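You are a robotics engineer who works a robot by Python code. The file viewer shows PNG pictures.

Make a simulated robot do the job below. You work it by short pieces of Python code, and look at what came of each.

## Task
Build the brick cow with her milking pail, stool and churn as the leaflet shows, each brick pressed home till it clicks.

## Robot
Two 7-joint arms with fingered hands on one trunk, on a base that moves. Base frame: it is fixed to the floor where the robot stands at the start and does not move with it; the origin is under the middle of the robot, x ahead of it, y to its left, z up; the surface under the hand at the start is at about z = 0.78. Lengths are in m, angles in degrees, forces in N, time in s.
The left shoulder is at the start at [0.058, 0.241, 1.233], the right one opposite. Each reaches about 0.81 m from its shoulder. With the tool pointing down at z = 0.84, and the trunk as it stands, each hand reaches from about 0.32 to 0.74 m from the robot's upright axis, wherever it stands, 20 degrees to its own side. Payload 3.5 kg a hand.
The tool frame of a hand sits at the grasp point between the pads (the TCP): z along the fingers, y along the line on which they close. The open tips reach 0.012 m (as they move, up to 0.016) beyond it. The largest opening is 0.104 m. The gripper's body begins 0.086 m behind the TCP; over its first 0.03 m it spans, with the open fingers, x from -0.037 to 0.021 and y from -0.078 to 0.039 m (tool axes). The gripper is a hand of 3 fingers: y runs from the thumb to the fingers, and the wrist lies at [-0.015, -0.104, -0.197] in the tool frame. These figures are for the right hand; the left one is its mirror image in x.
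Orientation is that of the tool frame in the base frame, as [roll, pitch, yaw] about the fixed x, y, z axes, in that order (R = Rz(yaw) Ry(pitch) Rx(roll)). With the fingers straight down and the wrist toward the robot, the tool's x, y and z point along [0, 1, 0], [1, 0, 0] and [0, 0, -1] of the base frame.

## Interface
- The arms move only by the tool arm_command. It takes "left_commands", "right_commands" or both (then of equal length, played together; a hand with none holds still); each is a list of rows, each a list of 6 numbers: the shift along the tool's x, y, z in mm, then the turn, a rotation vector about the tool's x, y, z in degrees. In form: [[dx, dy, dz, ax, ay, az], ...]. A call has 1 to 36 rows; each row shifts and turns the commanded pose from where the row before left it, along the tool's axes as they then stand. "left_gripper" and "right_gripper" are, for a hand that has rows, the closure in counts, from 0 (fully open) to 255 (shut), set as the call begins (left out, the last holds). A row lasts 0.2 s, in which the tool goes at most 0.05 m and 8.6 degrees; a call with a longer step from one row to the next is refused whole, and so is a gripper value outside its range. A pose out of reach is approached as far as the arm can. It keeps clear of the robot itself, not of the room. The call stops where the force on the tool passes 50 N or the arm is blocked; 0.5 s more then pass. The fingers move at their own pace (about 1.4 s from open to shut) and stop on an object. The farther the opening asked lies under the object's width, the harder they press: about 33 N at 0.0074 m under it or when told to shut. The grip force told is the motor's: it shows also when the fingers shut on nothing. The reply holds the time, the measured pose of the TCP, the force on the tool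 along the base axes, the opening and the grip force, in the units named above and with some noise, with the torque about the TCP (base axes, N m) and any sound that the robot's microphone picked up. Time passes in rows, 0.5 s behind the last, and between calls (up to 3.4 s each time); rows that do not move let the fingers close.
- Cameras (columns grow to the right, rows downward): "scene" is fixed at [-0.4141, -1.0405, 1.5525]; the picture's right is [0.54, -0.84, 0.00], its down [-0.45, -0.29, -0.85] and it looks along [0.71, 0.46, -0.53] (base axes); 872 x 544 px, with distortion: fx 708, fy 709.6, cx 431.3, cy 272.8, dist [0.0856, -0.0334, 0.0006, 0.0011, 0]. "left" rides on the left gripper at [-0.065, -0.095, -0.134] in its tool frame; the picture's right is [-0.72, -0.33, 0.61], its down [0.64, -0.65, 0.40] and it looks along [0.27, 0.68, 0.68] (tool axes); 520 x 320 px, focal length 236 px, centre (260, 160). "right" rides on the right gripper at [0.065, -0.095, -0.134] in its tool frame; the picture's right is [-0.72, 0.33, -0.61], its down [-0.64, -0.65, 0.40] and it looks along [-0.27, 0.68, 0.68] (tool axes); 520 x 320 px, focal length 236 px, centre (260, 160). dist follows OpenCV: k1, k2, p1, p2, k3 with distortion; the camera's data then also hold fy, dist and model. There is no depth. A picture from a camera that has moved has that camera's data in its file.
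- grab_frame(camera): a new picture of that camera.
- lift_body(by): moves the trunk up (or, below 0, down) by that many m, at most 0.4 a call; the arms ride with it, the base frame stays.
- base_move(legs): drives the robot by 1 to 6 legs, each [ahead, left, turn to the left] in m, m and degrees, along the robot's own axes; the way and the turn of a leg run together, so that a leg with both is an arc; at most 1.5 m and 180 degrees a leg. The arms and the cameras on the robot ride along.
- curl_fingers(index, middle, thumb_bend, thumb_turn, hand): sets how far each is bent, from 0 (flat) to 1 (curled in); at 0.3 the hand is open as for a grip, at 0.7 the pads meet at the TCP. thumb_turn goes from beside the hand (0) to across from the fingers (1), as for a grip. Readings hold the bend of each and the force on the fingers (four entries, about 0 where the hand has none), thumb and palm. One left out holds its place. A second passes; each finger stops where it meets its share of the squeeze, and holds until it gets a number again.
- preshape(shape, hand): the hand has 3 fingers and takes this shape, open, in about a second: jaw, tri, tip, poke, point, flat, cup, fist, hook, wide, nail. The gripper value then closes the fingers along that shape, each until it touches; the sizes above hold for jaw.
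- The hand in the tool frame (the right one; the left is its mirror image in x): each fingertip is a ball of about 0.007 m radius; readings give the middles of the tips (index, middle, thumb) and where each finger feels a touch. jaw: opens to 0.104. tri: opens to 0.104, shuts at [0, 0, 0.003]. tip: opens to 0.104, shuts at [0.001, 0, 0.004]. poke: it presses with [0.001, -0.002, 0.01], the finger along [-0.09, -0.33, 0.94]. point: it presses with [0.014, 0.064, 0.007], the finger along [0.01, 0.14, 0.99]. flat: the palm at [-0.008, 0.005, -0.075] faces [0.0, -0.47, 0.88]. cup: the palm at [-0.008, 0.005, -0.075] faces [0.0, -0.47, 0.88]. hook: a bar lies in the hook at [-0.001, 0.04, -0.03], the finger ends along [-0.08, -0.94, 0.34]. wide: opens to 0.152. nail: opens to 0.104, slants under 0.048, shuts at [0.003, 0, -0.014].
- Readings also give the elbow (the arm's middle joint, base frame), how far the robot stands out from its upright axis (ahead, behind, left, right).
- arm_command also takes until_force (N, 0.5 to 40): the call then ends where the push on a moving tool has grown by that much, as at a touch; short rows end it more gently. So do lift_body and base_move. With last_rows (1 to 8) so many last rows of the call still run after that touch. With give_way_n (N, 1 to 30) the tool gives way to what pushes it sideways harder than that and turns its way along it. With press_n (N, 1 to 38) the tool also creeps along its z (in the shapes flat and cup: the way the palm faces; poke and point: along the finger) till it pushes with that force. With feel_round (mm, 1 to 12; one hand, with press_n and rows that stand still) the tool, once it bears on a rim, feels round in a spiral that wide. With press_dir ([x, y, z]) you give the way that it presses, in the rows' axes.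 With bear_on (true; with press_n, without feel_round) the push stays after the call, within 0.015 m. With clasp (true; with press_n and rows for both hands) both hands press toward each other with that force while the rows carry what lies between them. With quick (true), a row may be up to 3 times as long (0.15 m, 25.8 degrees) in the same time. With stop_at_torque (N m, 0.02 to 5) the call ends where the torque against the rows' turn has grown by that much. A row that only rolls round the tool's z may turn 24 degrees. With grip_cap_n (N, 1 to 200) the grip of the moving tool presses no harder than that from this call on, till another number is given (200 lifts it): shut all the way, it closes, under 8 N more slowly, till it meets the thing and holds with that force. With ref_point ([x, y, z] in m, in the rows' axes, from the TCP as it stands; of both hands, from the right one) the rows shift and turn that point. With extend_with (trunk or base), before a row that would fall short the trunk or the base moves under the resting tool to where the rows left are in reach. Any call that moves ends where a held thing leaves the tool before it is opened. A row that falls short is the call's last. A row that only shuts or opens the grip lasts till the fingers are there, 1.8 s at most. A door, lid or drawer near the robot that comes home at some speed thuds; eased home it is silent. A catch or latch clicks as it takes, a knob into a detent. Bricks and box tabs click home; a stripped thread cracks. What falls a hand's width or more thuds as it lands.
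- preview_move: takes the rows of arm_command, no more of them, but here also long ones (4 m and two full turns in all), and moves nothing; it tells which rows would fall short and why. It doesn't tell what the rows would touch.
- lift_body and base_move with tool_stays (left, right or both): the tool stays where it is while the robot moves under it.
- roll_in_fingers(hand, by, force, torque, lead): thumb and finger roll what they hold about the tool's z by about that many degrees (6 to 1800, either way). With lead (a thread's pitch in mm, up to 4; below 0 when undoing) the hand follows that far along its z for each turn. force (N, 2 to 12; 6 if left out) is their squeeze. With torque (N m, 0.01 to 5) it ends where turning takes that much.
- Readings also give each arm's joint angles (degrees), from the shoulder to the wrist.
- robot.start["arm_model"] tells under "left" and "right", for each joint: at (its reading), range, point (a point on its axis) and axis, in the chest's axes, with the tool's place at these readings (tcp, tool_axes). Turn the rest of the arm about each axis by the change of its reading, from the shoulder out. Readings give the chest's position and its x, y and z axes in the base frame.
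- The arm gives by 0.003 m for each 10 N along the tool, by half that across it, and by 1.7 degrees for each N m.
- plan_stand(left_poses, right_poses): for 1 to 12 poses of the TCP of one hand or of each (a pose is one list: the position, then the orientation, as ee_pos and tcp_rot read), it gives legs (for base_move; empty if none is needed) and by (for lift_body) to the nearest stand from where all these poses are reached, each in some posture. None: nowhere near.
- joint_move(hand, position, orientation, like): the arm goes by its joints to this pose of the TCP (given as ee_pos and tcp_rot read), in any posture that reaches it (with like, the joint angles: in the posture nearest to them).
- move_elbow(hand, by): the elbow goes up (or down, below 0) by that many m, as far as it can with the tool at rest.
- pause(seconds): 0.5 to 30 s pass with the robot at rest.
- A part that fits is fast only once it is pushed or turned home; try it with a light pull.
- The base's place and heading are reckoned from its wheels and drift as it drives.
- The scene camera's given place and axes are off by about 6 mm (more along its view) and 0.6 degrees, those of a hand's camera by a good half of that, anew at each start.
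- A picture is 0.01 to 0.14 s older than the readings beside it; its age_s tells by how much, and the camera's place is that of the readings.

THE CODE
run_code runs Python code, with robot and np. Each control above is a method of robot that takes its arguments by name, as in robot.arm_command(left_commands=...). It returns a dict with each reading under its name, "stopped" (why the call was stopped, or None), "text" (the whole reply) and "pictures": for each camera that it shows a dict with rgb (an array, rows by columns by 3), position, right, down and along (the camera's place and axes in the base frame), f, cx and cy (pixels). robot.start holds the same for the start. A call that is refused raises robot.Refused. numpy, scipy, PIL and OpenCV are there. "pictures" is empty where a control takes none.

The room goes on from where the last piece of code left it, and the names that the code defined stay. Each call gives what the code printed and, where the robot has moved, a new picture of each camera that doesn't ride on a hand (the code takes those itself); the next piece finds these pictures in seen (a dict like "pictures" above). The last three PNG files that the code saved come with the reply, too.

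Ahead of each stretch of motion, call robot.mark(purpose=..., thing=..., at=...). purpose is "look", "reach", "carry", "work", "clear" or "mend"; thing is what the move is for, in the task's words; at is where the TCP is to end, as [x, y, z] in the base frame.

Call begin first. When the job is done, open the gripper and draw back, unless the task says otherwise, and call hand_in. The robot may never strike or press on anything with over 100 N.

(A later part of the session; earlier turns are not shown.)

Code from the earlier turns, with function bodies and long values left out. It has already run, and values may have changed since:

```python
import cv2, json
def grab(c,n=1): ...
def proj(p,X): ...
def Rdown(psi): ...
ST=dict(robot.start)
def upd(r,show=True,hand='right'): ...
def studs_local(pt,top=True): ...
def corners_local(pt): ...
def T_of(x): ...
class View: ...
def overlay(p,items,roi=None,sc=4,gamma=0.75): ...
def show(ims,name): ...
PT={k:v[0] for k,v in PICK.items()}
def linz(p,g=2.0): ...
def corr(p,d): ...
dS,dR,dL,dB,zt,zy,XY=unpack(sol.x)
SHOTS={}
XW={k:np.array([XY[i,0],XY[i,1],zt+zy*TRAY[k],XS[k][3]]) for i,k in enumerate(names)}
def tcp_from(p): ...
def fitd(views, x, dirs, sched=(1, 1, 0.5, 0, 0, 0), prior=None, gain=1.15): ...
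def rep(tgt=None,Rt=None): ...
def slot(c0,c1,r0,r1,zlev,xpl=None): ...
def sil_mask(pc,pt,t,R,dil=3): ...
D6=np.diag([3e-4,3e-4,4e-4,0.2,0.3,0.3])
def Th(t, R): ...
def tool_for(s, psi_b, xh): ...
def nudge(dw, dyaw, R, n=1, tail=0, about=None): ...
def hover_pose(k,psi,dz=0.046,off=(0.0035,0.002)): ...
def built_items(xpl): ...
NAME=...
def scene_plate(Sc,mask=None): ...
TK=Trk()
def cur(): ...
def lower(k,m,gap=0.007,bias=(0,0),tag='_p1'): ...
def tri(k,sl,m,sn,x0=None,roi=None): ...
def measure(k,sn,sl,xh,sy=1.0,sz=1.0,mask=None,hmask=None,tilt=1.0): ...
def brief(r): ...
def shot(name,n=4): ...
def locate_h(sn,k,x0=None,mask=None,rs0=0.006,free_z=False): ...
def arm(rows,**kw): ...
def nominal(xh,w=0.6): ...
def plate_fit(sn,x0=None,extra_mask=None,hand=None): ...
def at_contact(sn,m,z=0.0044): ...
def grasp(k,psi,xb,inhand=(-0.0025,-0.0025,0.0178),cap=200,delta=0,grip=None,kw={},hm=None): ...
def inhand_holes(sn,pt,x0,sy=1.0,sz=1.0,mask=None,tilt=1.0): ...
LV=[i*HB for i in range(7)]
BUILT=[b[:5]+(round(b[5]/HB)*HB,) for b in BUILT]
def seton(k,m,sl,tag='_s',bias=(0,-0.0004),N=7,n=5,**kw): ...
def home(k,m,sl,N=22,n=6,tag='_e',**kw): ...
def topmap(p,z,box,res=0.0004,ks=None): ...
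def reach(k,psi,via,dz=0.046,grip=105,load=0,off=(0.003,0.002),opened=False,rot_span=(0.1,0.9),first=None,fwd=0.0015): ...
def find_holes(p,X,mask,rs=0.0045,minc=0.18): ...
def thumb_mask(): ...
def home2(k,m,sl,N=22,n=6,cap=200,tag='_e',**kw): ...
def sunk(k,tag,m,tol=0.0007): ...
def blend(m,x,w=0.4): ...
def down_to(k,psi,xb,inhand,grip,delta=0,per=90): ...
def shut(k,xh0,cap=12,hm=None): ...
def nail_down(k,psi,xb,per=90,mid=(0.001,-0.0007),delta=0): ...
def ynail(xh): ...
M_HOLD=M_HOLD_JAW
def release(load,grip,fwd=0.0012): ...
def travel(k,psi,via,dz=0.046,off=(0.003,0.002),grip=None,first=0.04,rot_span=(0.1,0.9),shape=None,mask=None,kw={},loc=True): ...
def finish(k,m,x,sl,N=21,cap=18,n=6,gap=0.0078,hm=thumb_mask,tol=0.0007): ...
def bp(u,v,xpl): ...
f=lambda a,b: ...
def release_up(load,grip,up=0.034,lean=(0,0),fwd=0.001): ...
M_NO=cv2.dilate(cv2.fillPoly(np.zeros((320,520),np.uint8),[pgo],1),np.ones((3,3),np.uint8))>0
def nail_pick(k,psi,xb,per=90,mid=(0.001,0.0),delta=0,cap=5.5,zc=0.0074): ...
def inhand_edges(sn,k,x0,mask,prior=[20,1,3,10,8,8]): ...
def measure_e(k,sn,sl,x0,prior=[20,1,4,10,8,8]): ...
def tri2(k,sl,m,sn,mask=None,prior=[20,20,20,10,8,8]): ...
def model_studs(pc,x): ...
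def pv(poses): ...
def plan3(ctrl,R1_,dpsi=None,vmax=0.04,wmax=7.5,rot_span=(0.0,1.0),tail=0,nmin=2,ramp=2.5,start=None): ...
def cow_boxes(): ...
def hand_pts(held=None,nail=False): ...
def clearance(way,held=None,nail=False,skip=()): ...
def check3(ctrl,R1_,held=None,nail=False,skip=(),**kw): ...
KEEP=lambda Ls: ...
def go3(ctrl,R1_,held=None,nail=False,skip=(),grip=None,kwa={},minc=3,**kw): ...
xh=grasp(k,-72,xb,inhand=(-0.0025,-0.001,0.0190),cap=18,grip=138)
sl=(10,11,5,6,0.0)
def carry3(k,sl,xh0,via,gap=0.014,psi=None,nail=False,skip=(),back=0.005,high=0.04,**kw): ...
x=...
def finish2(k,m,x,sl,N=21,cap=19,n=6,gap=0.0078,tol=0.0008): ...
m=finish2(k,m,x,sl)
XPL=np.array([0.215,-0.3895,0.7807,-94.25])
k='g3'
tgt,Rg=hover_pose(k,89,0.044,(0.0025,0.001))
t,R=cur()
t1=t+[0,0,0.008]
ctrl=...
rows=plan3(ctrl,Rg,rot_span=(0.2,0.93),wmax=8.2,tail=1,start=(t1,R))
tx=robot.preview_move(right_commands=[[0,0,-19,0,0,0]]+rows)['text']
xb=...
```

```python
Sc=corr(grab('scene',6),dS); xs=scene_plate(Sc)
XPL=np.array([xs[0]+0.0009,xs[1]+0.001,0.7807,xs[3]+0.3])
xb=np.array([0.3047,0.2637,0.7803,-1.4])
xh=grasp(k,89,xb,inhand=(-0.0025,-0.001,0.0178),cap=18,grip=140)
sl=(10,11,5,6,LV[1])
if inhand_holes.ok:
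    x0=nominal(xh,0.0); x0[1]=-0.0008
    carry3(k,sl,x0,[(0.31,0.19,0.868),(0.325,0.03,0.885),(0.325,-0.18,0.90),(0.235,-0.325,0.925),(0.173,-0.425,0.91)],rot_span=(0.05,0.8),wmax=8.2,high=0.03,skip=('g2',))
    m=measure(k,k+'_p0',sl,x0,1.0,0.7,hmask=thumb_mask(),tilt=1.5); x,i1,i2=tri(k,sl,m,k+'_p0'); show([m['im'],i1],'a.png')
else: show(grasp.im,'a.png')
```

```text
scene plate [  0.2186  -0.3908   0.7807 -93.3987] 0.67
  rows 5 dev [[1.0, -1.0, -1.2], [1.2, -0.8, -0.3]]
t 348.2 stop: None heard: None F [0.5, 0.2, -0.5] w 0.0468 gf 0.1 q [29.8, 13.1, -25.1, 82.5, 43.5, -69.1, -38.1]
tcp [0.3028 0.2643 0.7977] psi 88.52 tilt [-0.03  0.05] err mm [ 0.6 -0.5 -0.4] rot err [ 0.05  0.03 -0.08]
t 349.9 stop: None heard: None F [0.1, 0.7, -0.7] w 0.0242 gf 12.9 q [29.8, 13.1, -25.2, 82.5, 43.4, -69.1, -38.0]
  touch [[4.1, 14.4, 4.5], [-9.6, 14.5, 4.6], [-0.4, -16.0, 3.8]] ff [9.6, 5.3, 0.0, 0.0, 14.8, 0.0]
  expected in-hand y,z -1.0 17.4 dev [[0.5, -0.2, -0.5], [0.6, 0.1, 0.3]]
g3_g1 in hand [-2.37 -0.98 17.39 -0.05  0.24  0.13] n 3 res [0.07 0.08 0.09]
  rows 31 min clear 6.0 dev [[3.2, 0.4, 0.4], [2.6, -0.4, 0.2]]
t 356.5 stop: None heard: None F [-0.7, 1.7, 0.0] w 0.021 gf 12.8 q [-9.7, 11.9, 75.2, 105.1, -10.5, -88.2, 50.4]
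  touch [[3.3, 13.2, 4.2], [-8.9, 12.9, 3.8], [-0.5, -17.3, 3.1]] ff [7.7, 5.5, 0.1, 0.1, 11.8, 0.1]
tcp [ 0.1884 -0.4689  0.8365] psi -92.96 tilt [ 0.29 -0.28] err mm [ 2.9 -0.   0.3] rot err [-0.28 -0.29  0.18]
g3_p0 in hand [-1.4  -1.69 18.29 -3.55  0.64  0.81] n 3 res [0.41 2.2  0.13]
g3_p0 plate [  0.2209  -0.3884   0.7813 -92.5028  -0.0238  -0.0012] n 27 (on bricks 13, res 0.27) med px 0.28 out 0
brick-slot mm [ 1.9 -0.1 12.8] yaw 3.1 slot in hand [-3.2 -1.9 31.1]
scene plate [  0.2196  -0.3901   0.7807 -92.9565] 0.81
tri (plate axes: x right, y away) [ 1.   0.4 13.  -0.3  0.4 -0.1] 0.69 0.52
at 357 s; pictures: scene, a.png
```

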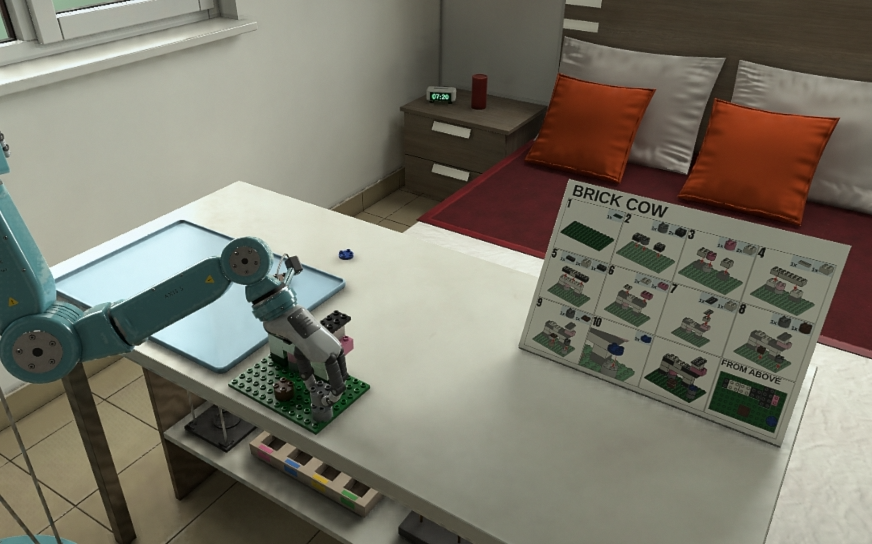

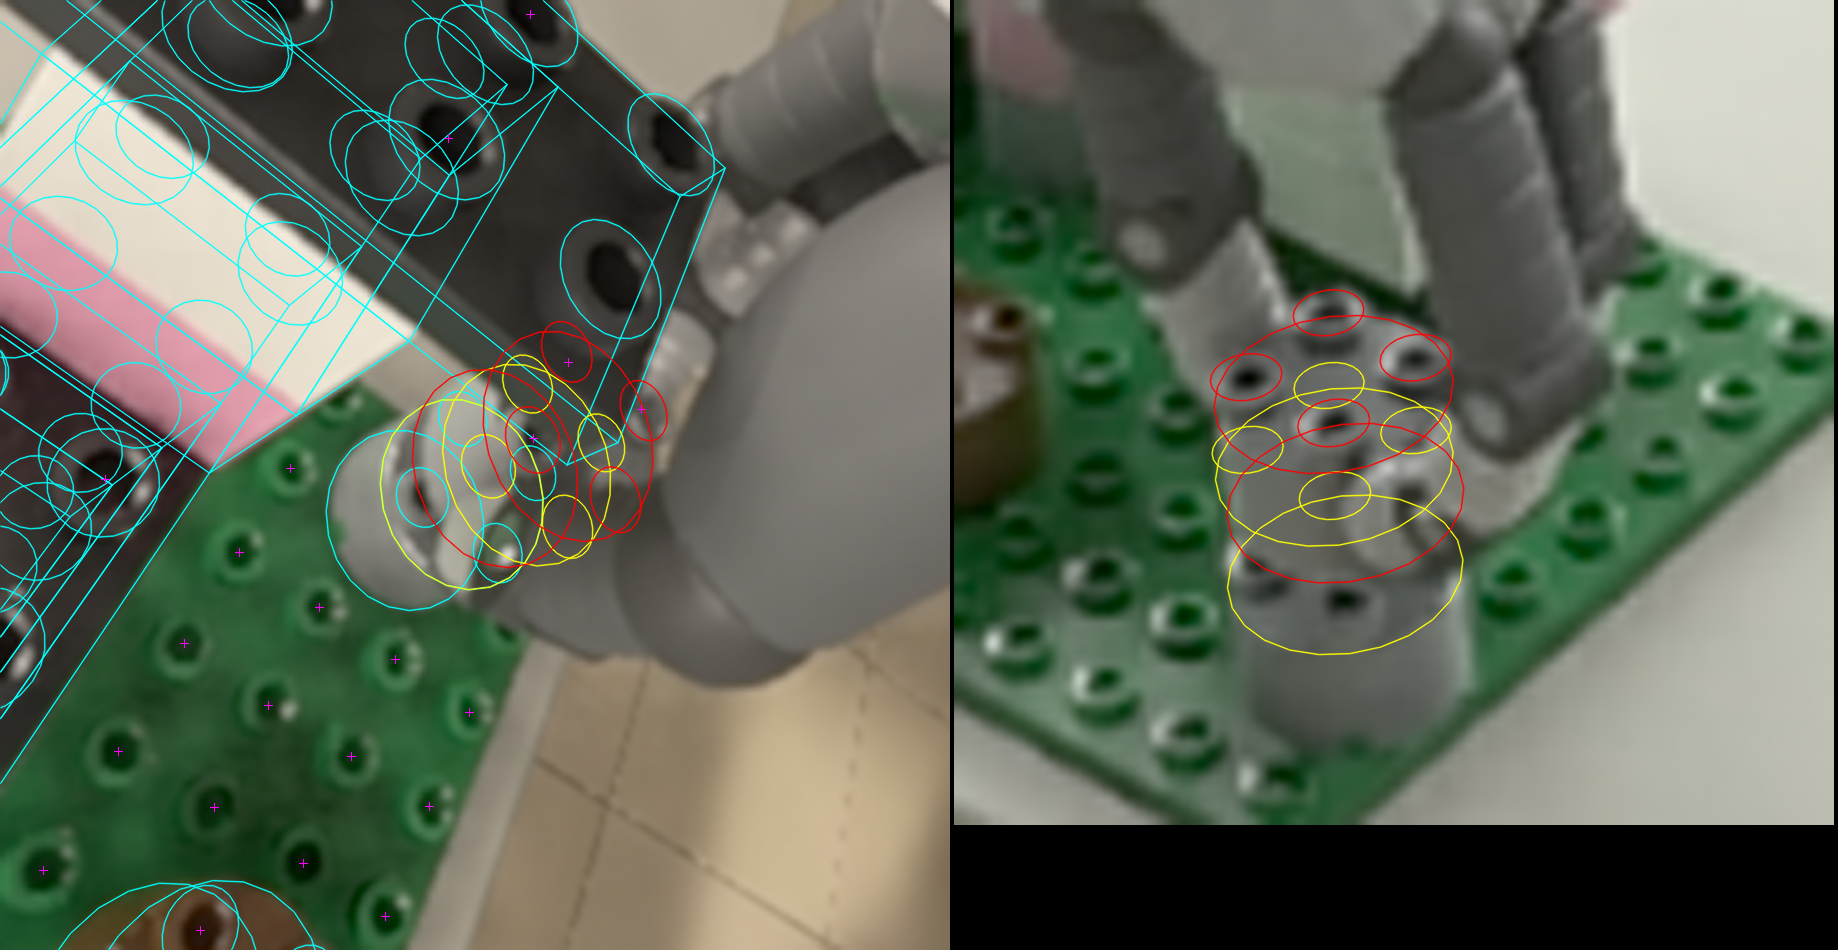

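```python
XPL=np.array([0.2208,-0.3888,0.7807,-92.55])
def occl(sn,xp=None,names_=('blkP','wLeft','pink3')):
    pc=corr(SHOTS[sn],dR); mk=np.zeros((320,520),np.uint8); xp=np.r_[XPL,0,0] if xp is None else xp
    for b,(pt,(t,R)) in zip(BUILT,built_items(xp)):
        if b[0] not in names_: continue
        c=corners_local(pt)@R.T+t; cv2.fillConvexPoly(mk,cv2.convexHull(np.int32(np.round(proj(pc,c)))),1)
        an=np.linspace(0,6.28,10)
        for s_ in studs_local(pt):
            c=np.vstack([s_+np.c_[np.cos(an)*0.0048,np.sin(an)*0.0048,0*an-z_] for z_ in (0,0.0046)])@R.T+t
            if ((c-pc['position'])@pc['along']).min()>0.01: cv2.fillConvexPoly(mk,cv2.convexHull(np.int32(np.round(proj(pc,c)))),1)
    return cv2.dilate(mk,np.ones((7,7),np.uint8))>0
def measure_r(k,sn,sl,x0,prior=[20,3,2,10,1.5,1.5]):
    p=SHOTS[sn]; pc=corr(p,dR); t,R=tcp_from(p); f=Th(t,R)
    xp=plate_fit(sn,extra_mask=sil_mask(pc,PT[k],*f(x0))&~occl(sn),hand=M_HOLD&~occl(sn)); mk=M_HOLD|occl(sn,xp)
    xh2=inhand_edges(sn,k,x0,mk,prior)
    s=slot(*sl,xp); tb,Rb=f(xh2)
    dy=(np.degrees(np.arctan2(Rb[1,0],Rb[0,0]))-xp[3]+45)%90-45
    print('brick-slot mm',((tb-s)*1000).round(1),'yaw',round(dy,1),'normal',np.degrees(Rb[:2,2]).round(1),'slot in hand',(R.T@(s-t)*1000).round(1))
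    roi=(190,150,310,270); sc=8
    im=overlay(pc,[(PT[k],(s,T_of(xp)[1]),(255,255,0)),(PT[k],(tb,Rb))],roi,sc,gamma=0.6)
    return dict(xh=xh2,xp=xp,d=tb-s,dy=dy,R=R,im=im,t=t,Rb=Rb,mk=mk)
m=measure_r(k,k+'_p0',sl,np.array([-0.0023,-0.0015,0.0178,0,0,0])); x,i1,i2=tri2(k,sl,m,k+'_p0',mask=m['mk'],prior=[20,20,20,10,3,3]); show([m['im'],i1],'a.png')
```

```text
g3_p0 plate [  0.2209  -0.3884   0.7813 -92.4861  -0.0201   0.0092] n 29 (on bricks 15, res 0.24) med px 0.28 out 0
g3_p0 edges [-2.5 -1.2 17.8  0.3 -0.3  0.1] 0.77
brick-slot mm [ 0.5 -0.7 13.3] yaw -0.8 normal [-0.4  0.6] slot in hand [-3.1 -1.9 31.1]
scene plate [  0.2201  -0.3895   0.7807 -92.8768] 0.81
tri world d [ 0.4 -1.3 12.5] yaw -0.6 normal [-0.9  0.5] q 0.7 0.77
at 357 s; pictures: a.png
```

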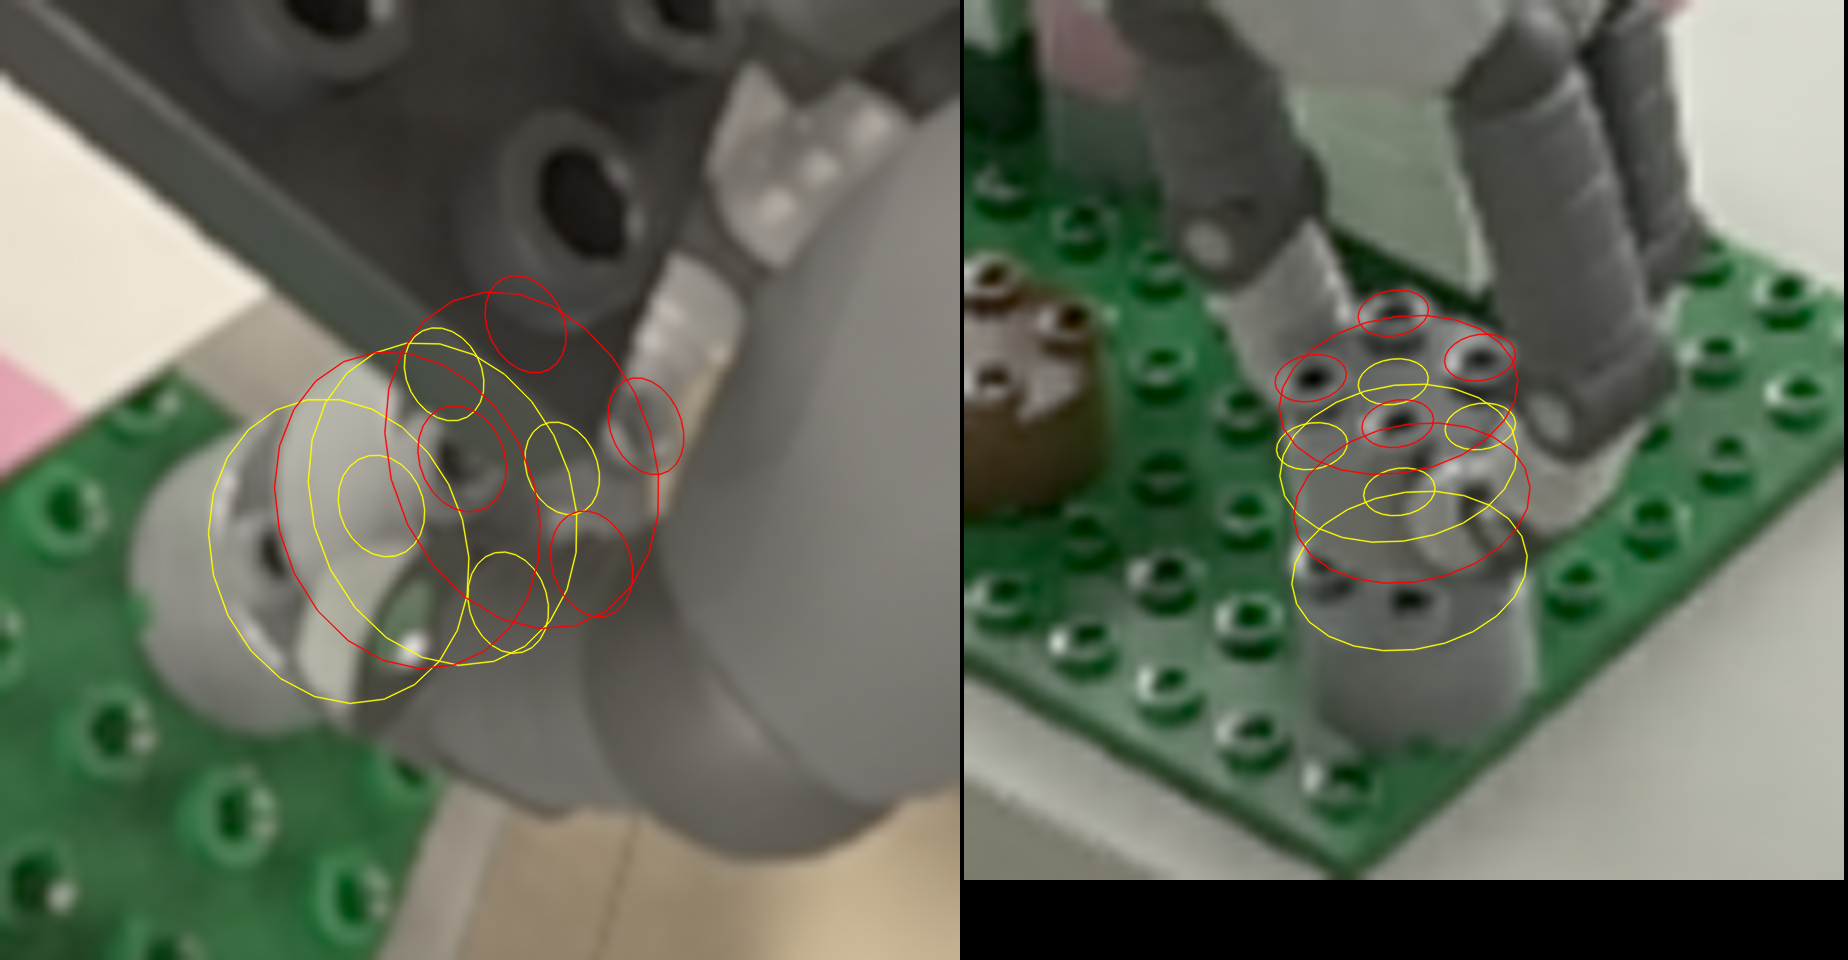

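```python
m['d']=0.6*m['d']+0.4*x['d']; m['dy']=-0.7
lower(k,m,gap=0.0078,bias=(0,0))
m=measure_r(k,k+'_p1',sl,m['xh']); x,i1,i2=tri2(k,sl,m,k+'_p1',mask=m['mk'],prior=[20,20,20,10,3,3])
ok=np.linalg.norm(x['d']-m['d'])<0.002
if ok:
    m['d']=0.5*m['d']+0.5*x['d']; m['dy']=0.5*(m['dy']+x['dy']); R=m['R']
    robot.mark(purpose='work',thing=NAME[k],at=[float(v) for v in m['t']-m['d']])
    r=arm(nudge(-m['d']*[1,1,0]+[0,0.0002,0],-m['dy'],R,about=m['xh'][:3])+[[0]*6]*4,press_n=7); brief(r); shot(k+'_s1',5)
    m=measure_r(k,k+'_s1',sl,m['xh']); x,i1,i2=tri2(k,sl,m,k+'_s1',mask=m['mk'],prior=[20,20,20,10,3,3]); sunk(k,'_s1',m)
show([m['im'],i1],'a.png')
```

```text
t 357.2 stop: None heard: None F [0.1, 0.9, -0.3] w 0.021 gf 12.6 q [-9.8, 11.3, 75.0, 104.9, -10.4, -87.2, 50.3]
  touch [[4.9, 12.4, 3.8], [-9.0, 12.7, 3.2], [0.8, -16.5, 2.8]] ff [7.9, 5.5, 0.0, 0.1, 11.9, 0.0]
  dev [[-0.2, -0.7, 0.0], [-1.6, 0.8, 0.4]]
g3_p1 plate [  0.2205  -0.3889   0.7809 -92.4588  -0.0784  -0.0219] n 29 (on bricks 15, res 0.22) med px 0.24 out 0
g3_p1 edges [-2.8 -1.  17.4  1.  -1.2  0.8] 0.74
brick-slot mm [-0.2  0.4  9. ] yaw -0.9 normal [-1.   1.5] slot in hand [-2.5 -0.4 26.4]
scene plate [  0.2201  -0.3895   0.7807 -92.8652] 0.81
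tri world d [-0.4  0.2  8.3] yaw -0.6 normal [-0.8  1. ] q 0.8 0.74
t 358.5 stop: None heard: None F [-0.3, 2.2, 7.1] w 0.0222 gf 18.2 q [-9.9, 10.9, 74.8, 104.0, -10.2, -85.5, 50.2]
  touch [[4.1, 13.1, 4.0], [-9.2, 13.0, 3.6], [-0.6, -17.6, 2.5]] ff [11.2, 8.5, 0.0, 0.0, 18.8, 0.1]
g3_s1 plate [  0.2215  -0.3887   0.7797 -92.5447   0.0568  -0.0012] n 30 (on bricks 15, res 0.16) med px 0.17 out 0
g3_s1 edges [-3.3 -0.6 17.2  0.1 -1.4 -0.5] 0.71
brick-slot mm [-0.8 -1.7  3.6] yaw 0.7 normal [0.1 1.9] slot in hand [-2.7 -1.9 20.8]
scene plate [  0.2203  -0.3888   0.7807 -92.9886] 0.83
tri world d [-0.9 -1.   3.8] yaw 0.8 normal [1.3 1.1] q 0.85 0.74
  best fit: offset 1.61 at height 3.9
at 359 s; pictures: scene, a.png
```

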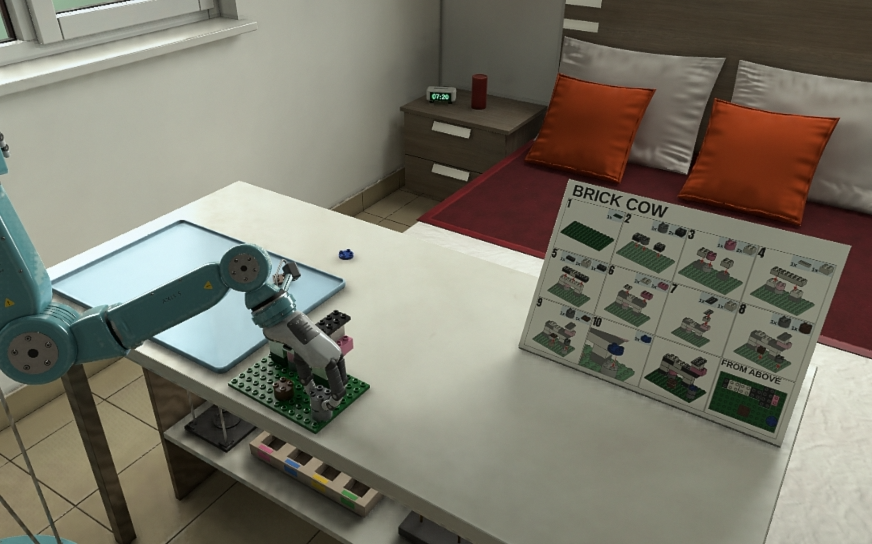

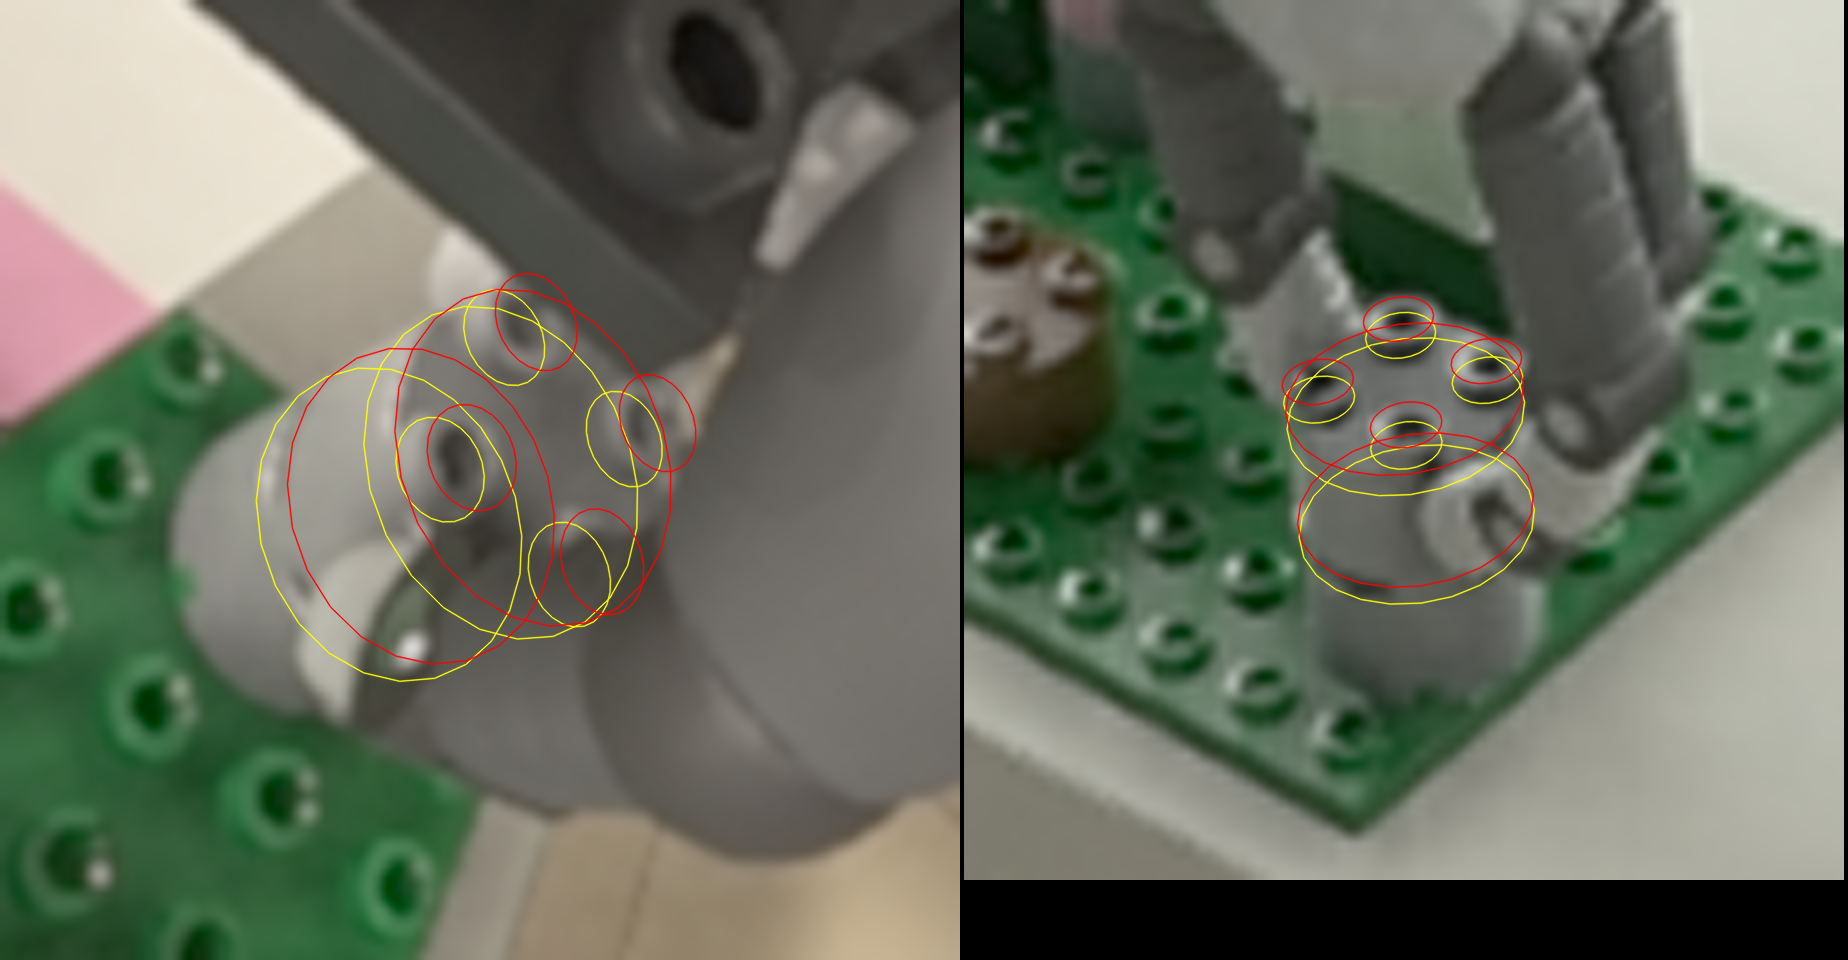

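```python
mh=measure(k,k+'_s1',sl,m['xh'],1.0,0.6,hmask=thumb_mask()|occl(k+'_s1',m['xp']),tilt=1.5); sunk(k,'_s1',mh)
print((at_contact(k+'_s1',mh,0.004)[0]*1000).round(1))
show([overlay(corr(SHOTS[s],dR),[],(190,150,310,270),8,gamma=0.6) for s in ('g2_s1','g3_s1')],'a.png'); show(i2,'b.png')
```

```text
g3_s1 in hand [ -0.43  -0.55  17.18 -10.42  -1.41  -0.52] n 1 res [0.]
g3_s1 plate [  0.2215  -0.3887   0.7797 -92.5664   0.0616  -0.0248] n 28 (on bricks 13, res 0.18) med px 0.17 out 0
brick-slot mm [ 2.  -1.8  3.6] yaw 11.3 slot in hand [-2.7 -1.9 20.7]
  best fit: offset 2.68 at height 3.9
[ 2.2 -1.5  4. ]
at 359 s; pictures: a.png, b.png
```

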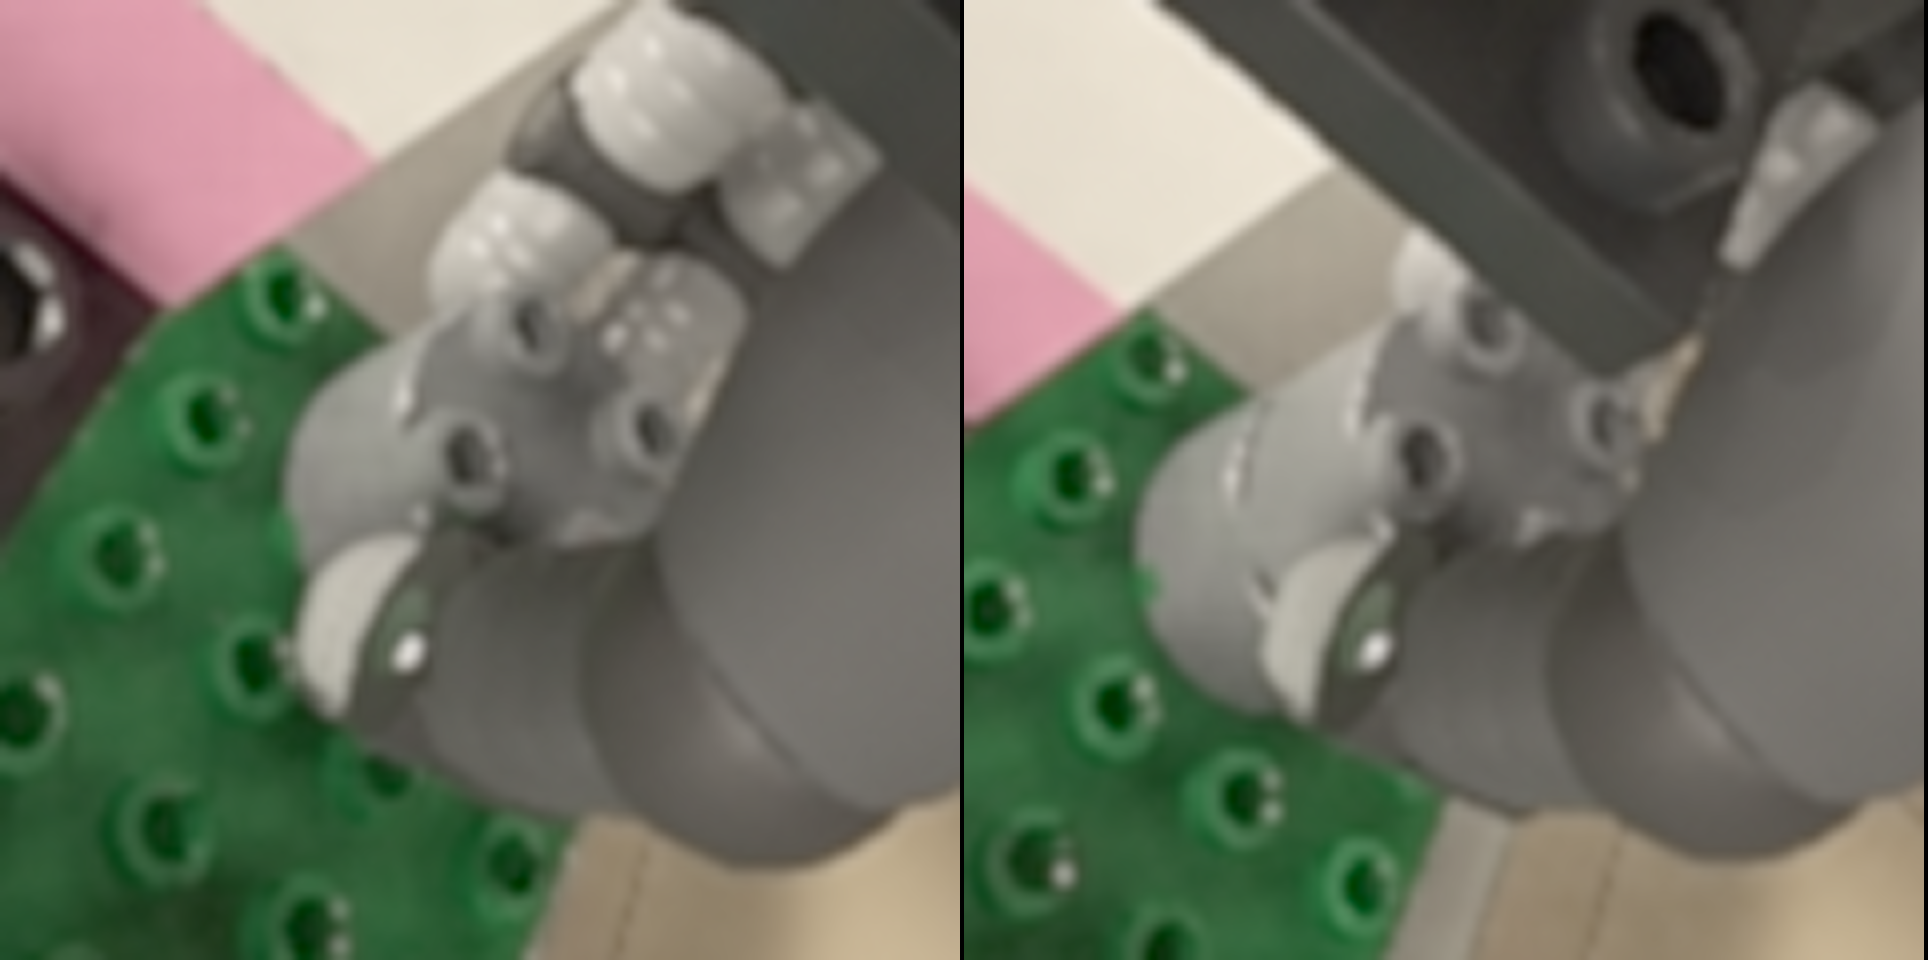

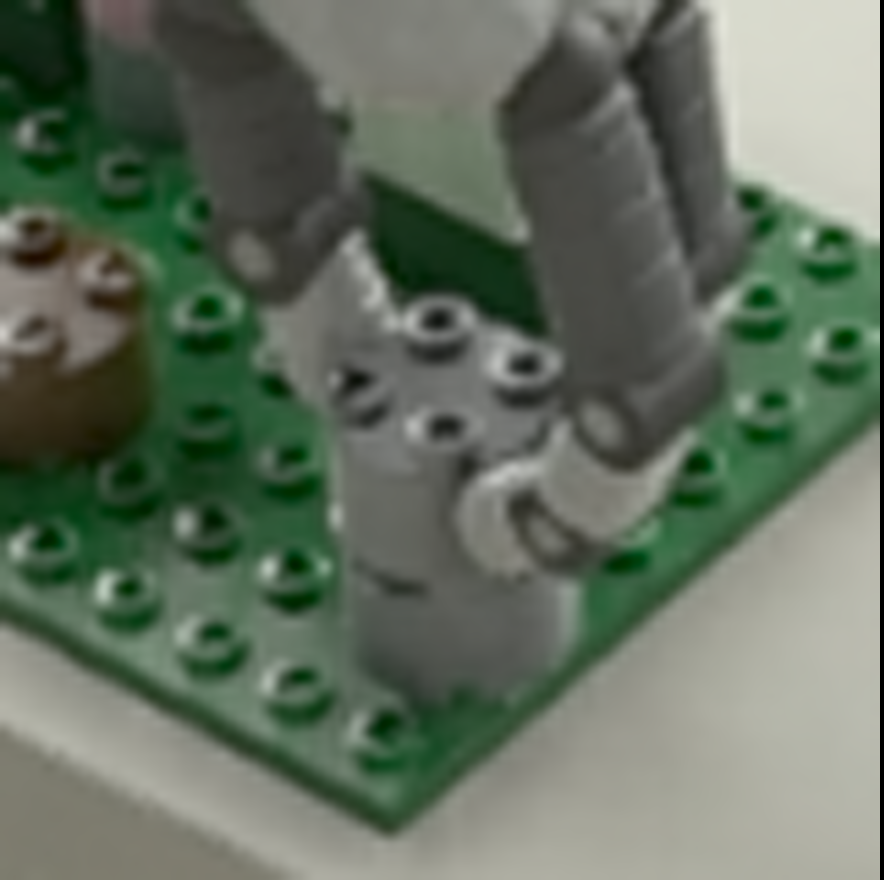

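```python
mh=measure(k,k+'_s1',sl,np.array([-0.0025,-0.001,0.0174,0,0,0]),1.0,0.6,hmask=cv2.erode(thumb_mask().astype(np.uint8),np.ones((5,5),np.uint8))>0,tilt=1.5); sunk(k,'_s1',mh)
print((at_contact(k+'_s1',mh,0.004)[0]*1000).round(1)); show(mh['im'],'a.png')
```

```text
g3_s1 in hand [-1.62 -1.55 17.43 -0.45 -1.47  1.2 ] n 3 res [0.17 0.73 0.32]
g3_s1 plate [  0.2215  -0.3887   0.7797 -92.5664   0.0616  -0.0248] n 28 (on bricks 13, res 0.18) med px 0.17 out 0
brick-slot mm [ 1.3 -0.8  3.3] yaw 1.4 slot in hand [-2.7 -1.9 20.7]
  best fit: offset 1.53 at height 3.1
[ 1.7 -0.3  4. ]
at 359 s; pictures: a.png
```

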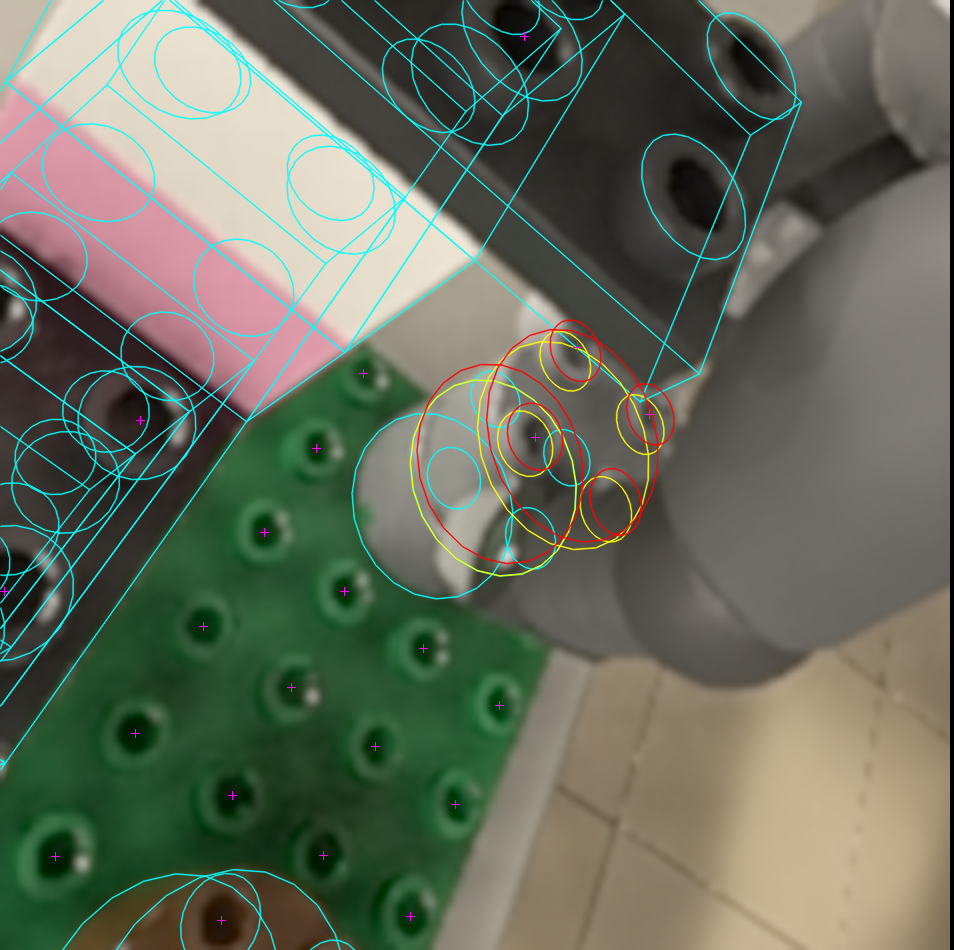

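```python
r=arm([[0]*6]*6,press_n=21,right_gripper=255,grip_cap_n=19); brief(r); print(r.get('right_mean force')); shot(k+'_e',5)
mh=measure(k,k+'_e',sl,np.array([-0.003,-0.001,0.017,0,0,0]),1.0,0.6,hmask=cv2.erode(thumb_mask().astype(np.uint8),np.ones((5,5),np.uint8))>0,tilt=0.5)
print((at_contact(k+'_e',mh,0.0)[0]*1000).round(1)); x,i1,i2=tri2(k,sl,mh,k+'_e',mask=M_HOLD|occl(k+'_e',mh['xp']),prior=[20,20,20,10,2,2]); show([mh['im'],i2],'a.png')
```

```text
t 359.9 stop: None heard: click F [-3.3, 3.4, 20.5] w 0.0226 gf 19.3 q [-9.7, 10.7, 74.6, 103.1, -10.7, -84.1, 50.6]
  touch [[5.0, 12.0, 4.1], [-8.9, 13.4, 4.2], [-0.4, -17.9, 2.5]] ff [10.2, 8.8, 0.0, 0.1, 22.1, 0.0]
[-1.56, 2.62, 15.35]
g3_e in hand [-2.27 -1.65 16.9  -0.4  -0.24 -0.06] n 3 res [0.17 0.75 0.41]
g3_e plate [  0.2207  -0.3877   0.7801 -92.5762  -0.0088  -0.004 ] n 27 (on bricks 13, res 0.25) med px 0.21 out 0
brick-slot mm [ 0.3 -0.9 -0.5] yaw 1.3 slot in hand [-2.6 -2.5 16.4]
[ 0.5 -0.5  0. ]
scene plate [  0.2203  -0.3889   0.7807 -92.9916] 0.82
tri world d [-0.6 -0.9  0.7] yaw 0.2 normal [0.3 1.6] q 0.83 0.76
at 360 s; pictures: scene, a.png
```

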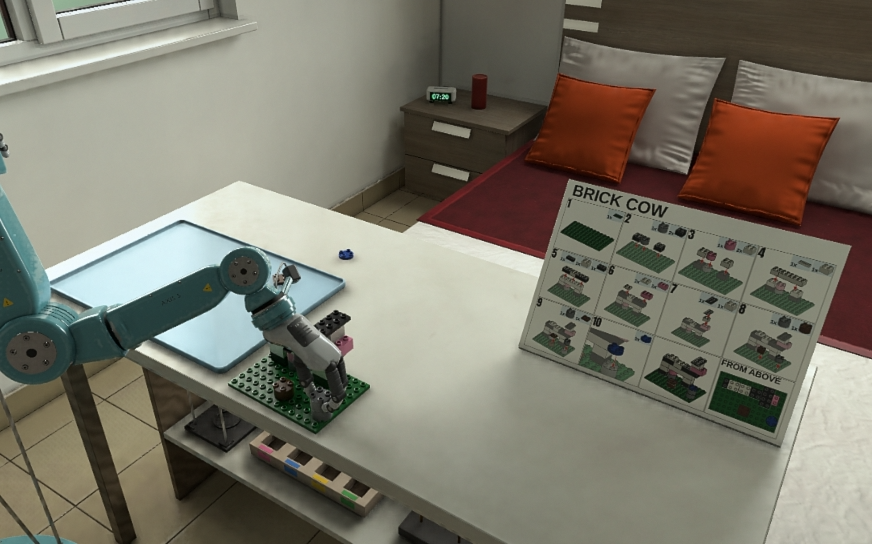

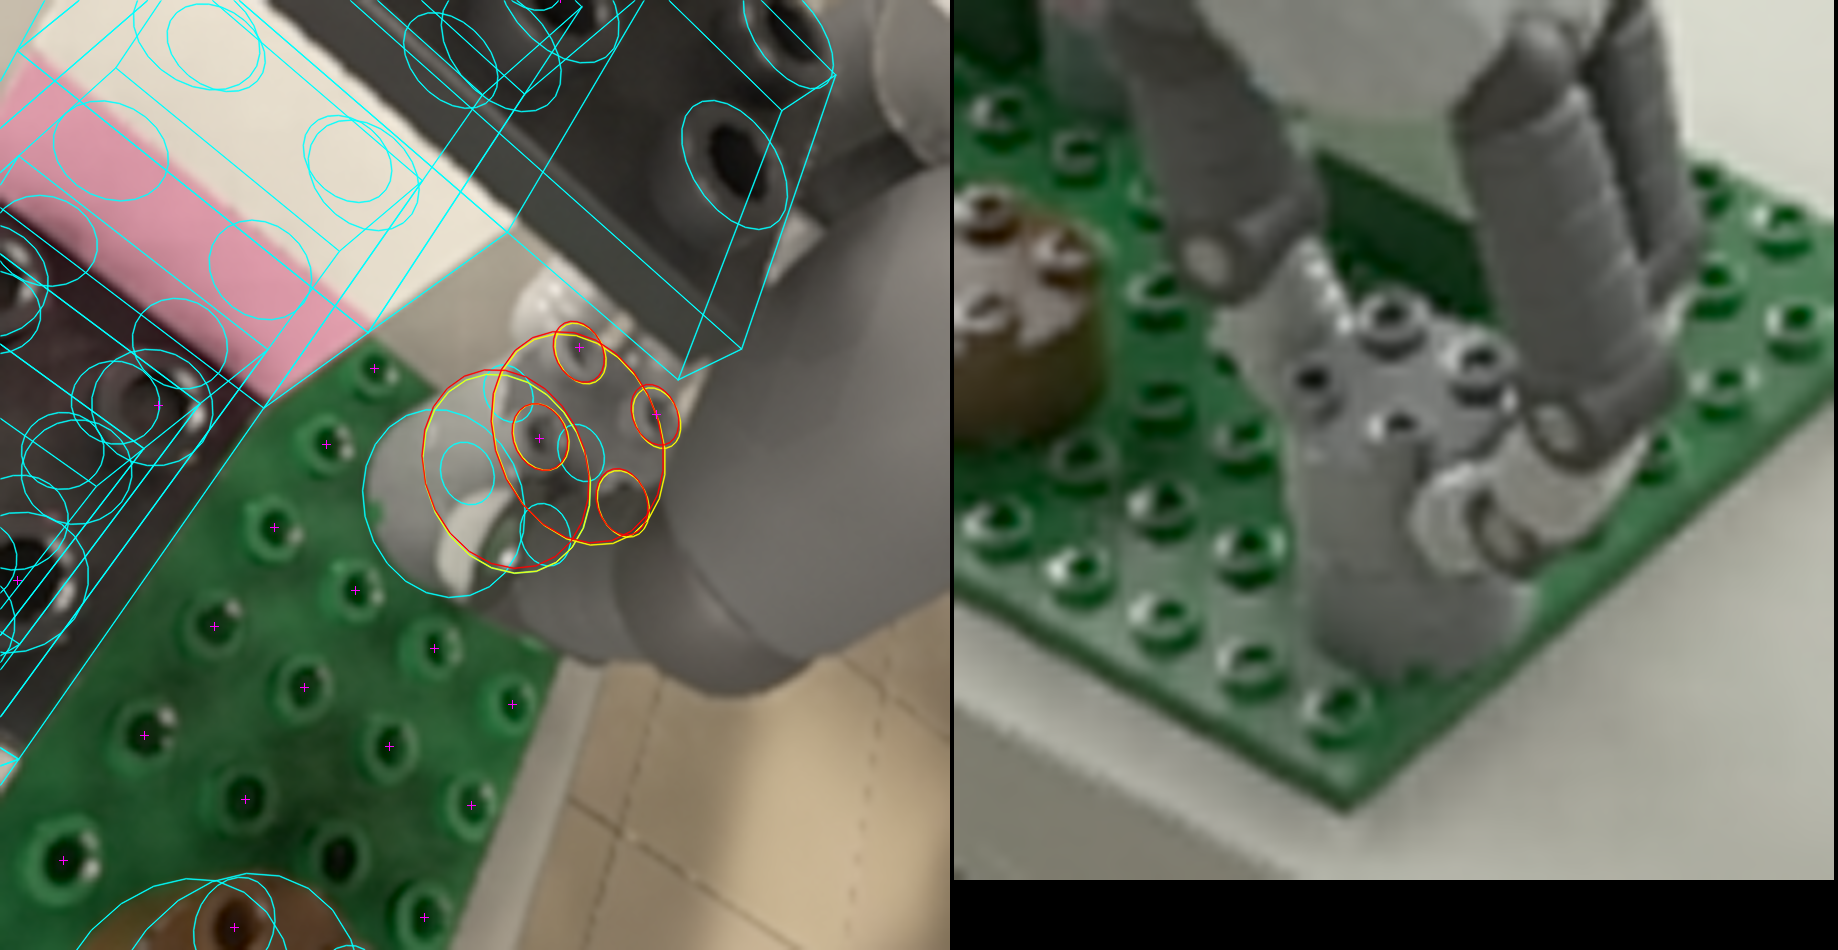

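```python
BUILT.append((k,)+sl); XPL=np.array([0.221,-0.388,0.7807,-92.6])
k='brP'; print(XW[k])
t,R=cur(); u=0.00058*21
robot.mark(purpose='clear',thing=NAME['g3'],at=[0.18,-0.462,0.945])
r=arm(nudge([0.0003,-0.0004,0.45*u],0,R)+nudge([0,-0.0004,0.45*u],0,R)+nudge([-0.0005,0,0.1*u+0.005],0,R),right_gripper=128); brief(r)
t,R=cur()
go3([t+[-0.006,0,0.02],t+[-0.014,0,0.06],(0.174,-0.466,0.92),(0.18,-0.46,0.948)],Rdown(-92),skip=('g2','g3'),vmax=0.032)
robot.mark(purpose='reach',thing=NAME[k],at=[float(XW[k][0]),float(XW[k][1]),0.779])
r=upd(robot.preshape(shape='nail',hand='right'),show=False); TK.add(); brief(r)
tgt,Rg=hover_pose(k,-41.3,0.016,(-0.001,0.0005))
go3([(0.24,-0.40,0.965),(0.39,-0.22,0.90),tgt+[0,0,0.025],tgt],Rg,grip=152,tail=1,rot_span=(0.15,0.9),minc=10); rep(tgt,Rg)
shot(k+'_h',5); xb=locate_h(k+'_h',k,mask=M_NO); print(ST['right_fingertips'])
pc=corr(SHOTS[k+'_h'],dR); V=View(linz(pc,0.7),PT[k],np.r_[xb,0,0],blur=0.9,mask=M_NO); xe=fitd([V],np.r_[xb,0,0],D6[[0,1,3]],sched=(2,1,1,0,0,0)); print(xe,V.q)
show(overlay(pc,[(PT[k],xe)],(80,60,380,320),4),'a.png')
Sc=corr(grab('scene',6),dS); xs=scene_plate(Sc)
```

```text
[ 0.4382 -0.1511  0.7856 48.6579]
t 361.0 stop: None heard: None F [0.1, -0.3, 0.4] w 0.0433 gf 0.2 q [-9.9, 11.1, 75.3, 104.2, -9.9, -85.9, 49.6]
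  rows 7 min clear 9.0 dev [[-0.6, 1.7, 0.1], [0.6, 0.1, 1.0]]
t 362.9 stop: None heard: None F [-0.2, -0.5, -0.5] w 0.0499 gf 0.2 q [-11.7, 20.1, 80.5, 119.6, -5.4, -109.3, 43.3]
t 363.8 stop: None heard: None F [-0.2, 0.2, -1.0] w 0.0955 gf 0.0 q [-11.7, 20.1, 80.5, 119.5, -5.4, -109.3, 43.3]
  rows 15 min clear 24.0 dev [[-0.6, 1.0, -1.5], [1.3, 0.6, -0.8]]
t 367.1 stop: None heard: None F [-0.8, -0.1, -0.5] w 0.0413 gf 0.0 q [11.4, 16.6, 22.0, 97.3, -14.4, -84.2, 48.7]
tcp [ 0.4382 -0.1515  0.8188] psi -41.62 tilt [-0.03  0.22] err mm [ 0.3  0.7 -1. ] rot err [ 0.22  0.03 -0.32]
brP_h brP [ 0.4397 -0.1517  0.7856 48.3885] d [ 1.5 -0.6  0.  -0.3] n 3 res [0.29 0.09 0.18]
[[0.0013, 0.0283, -0.0131], [-0.0093, -0.0032, -0.0473], [0.0008, -0.0288, -0.0148]]
[ 0.4396 -0.1517  0.7856 48.3615  0.      0.    ] 0.8907293800321804
scene plate [  0.22    -0.3892   0.7807 -92.9947] 0.77
at 367 s; pictures: scene, a.png
```

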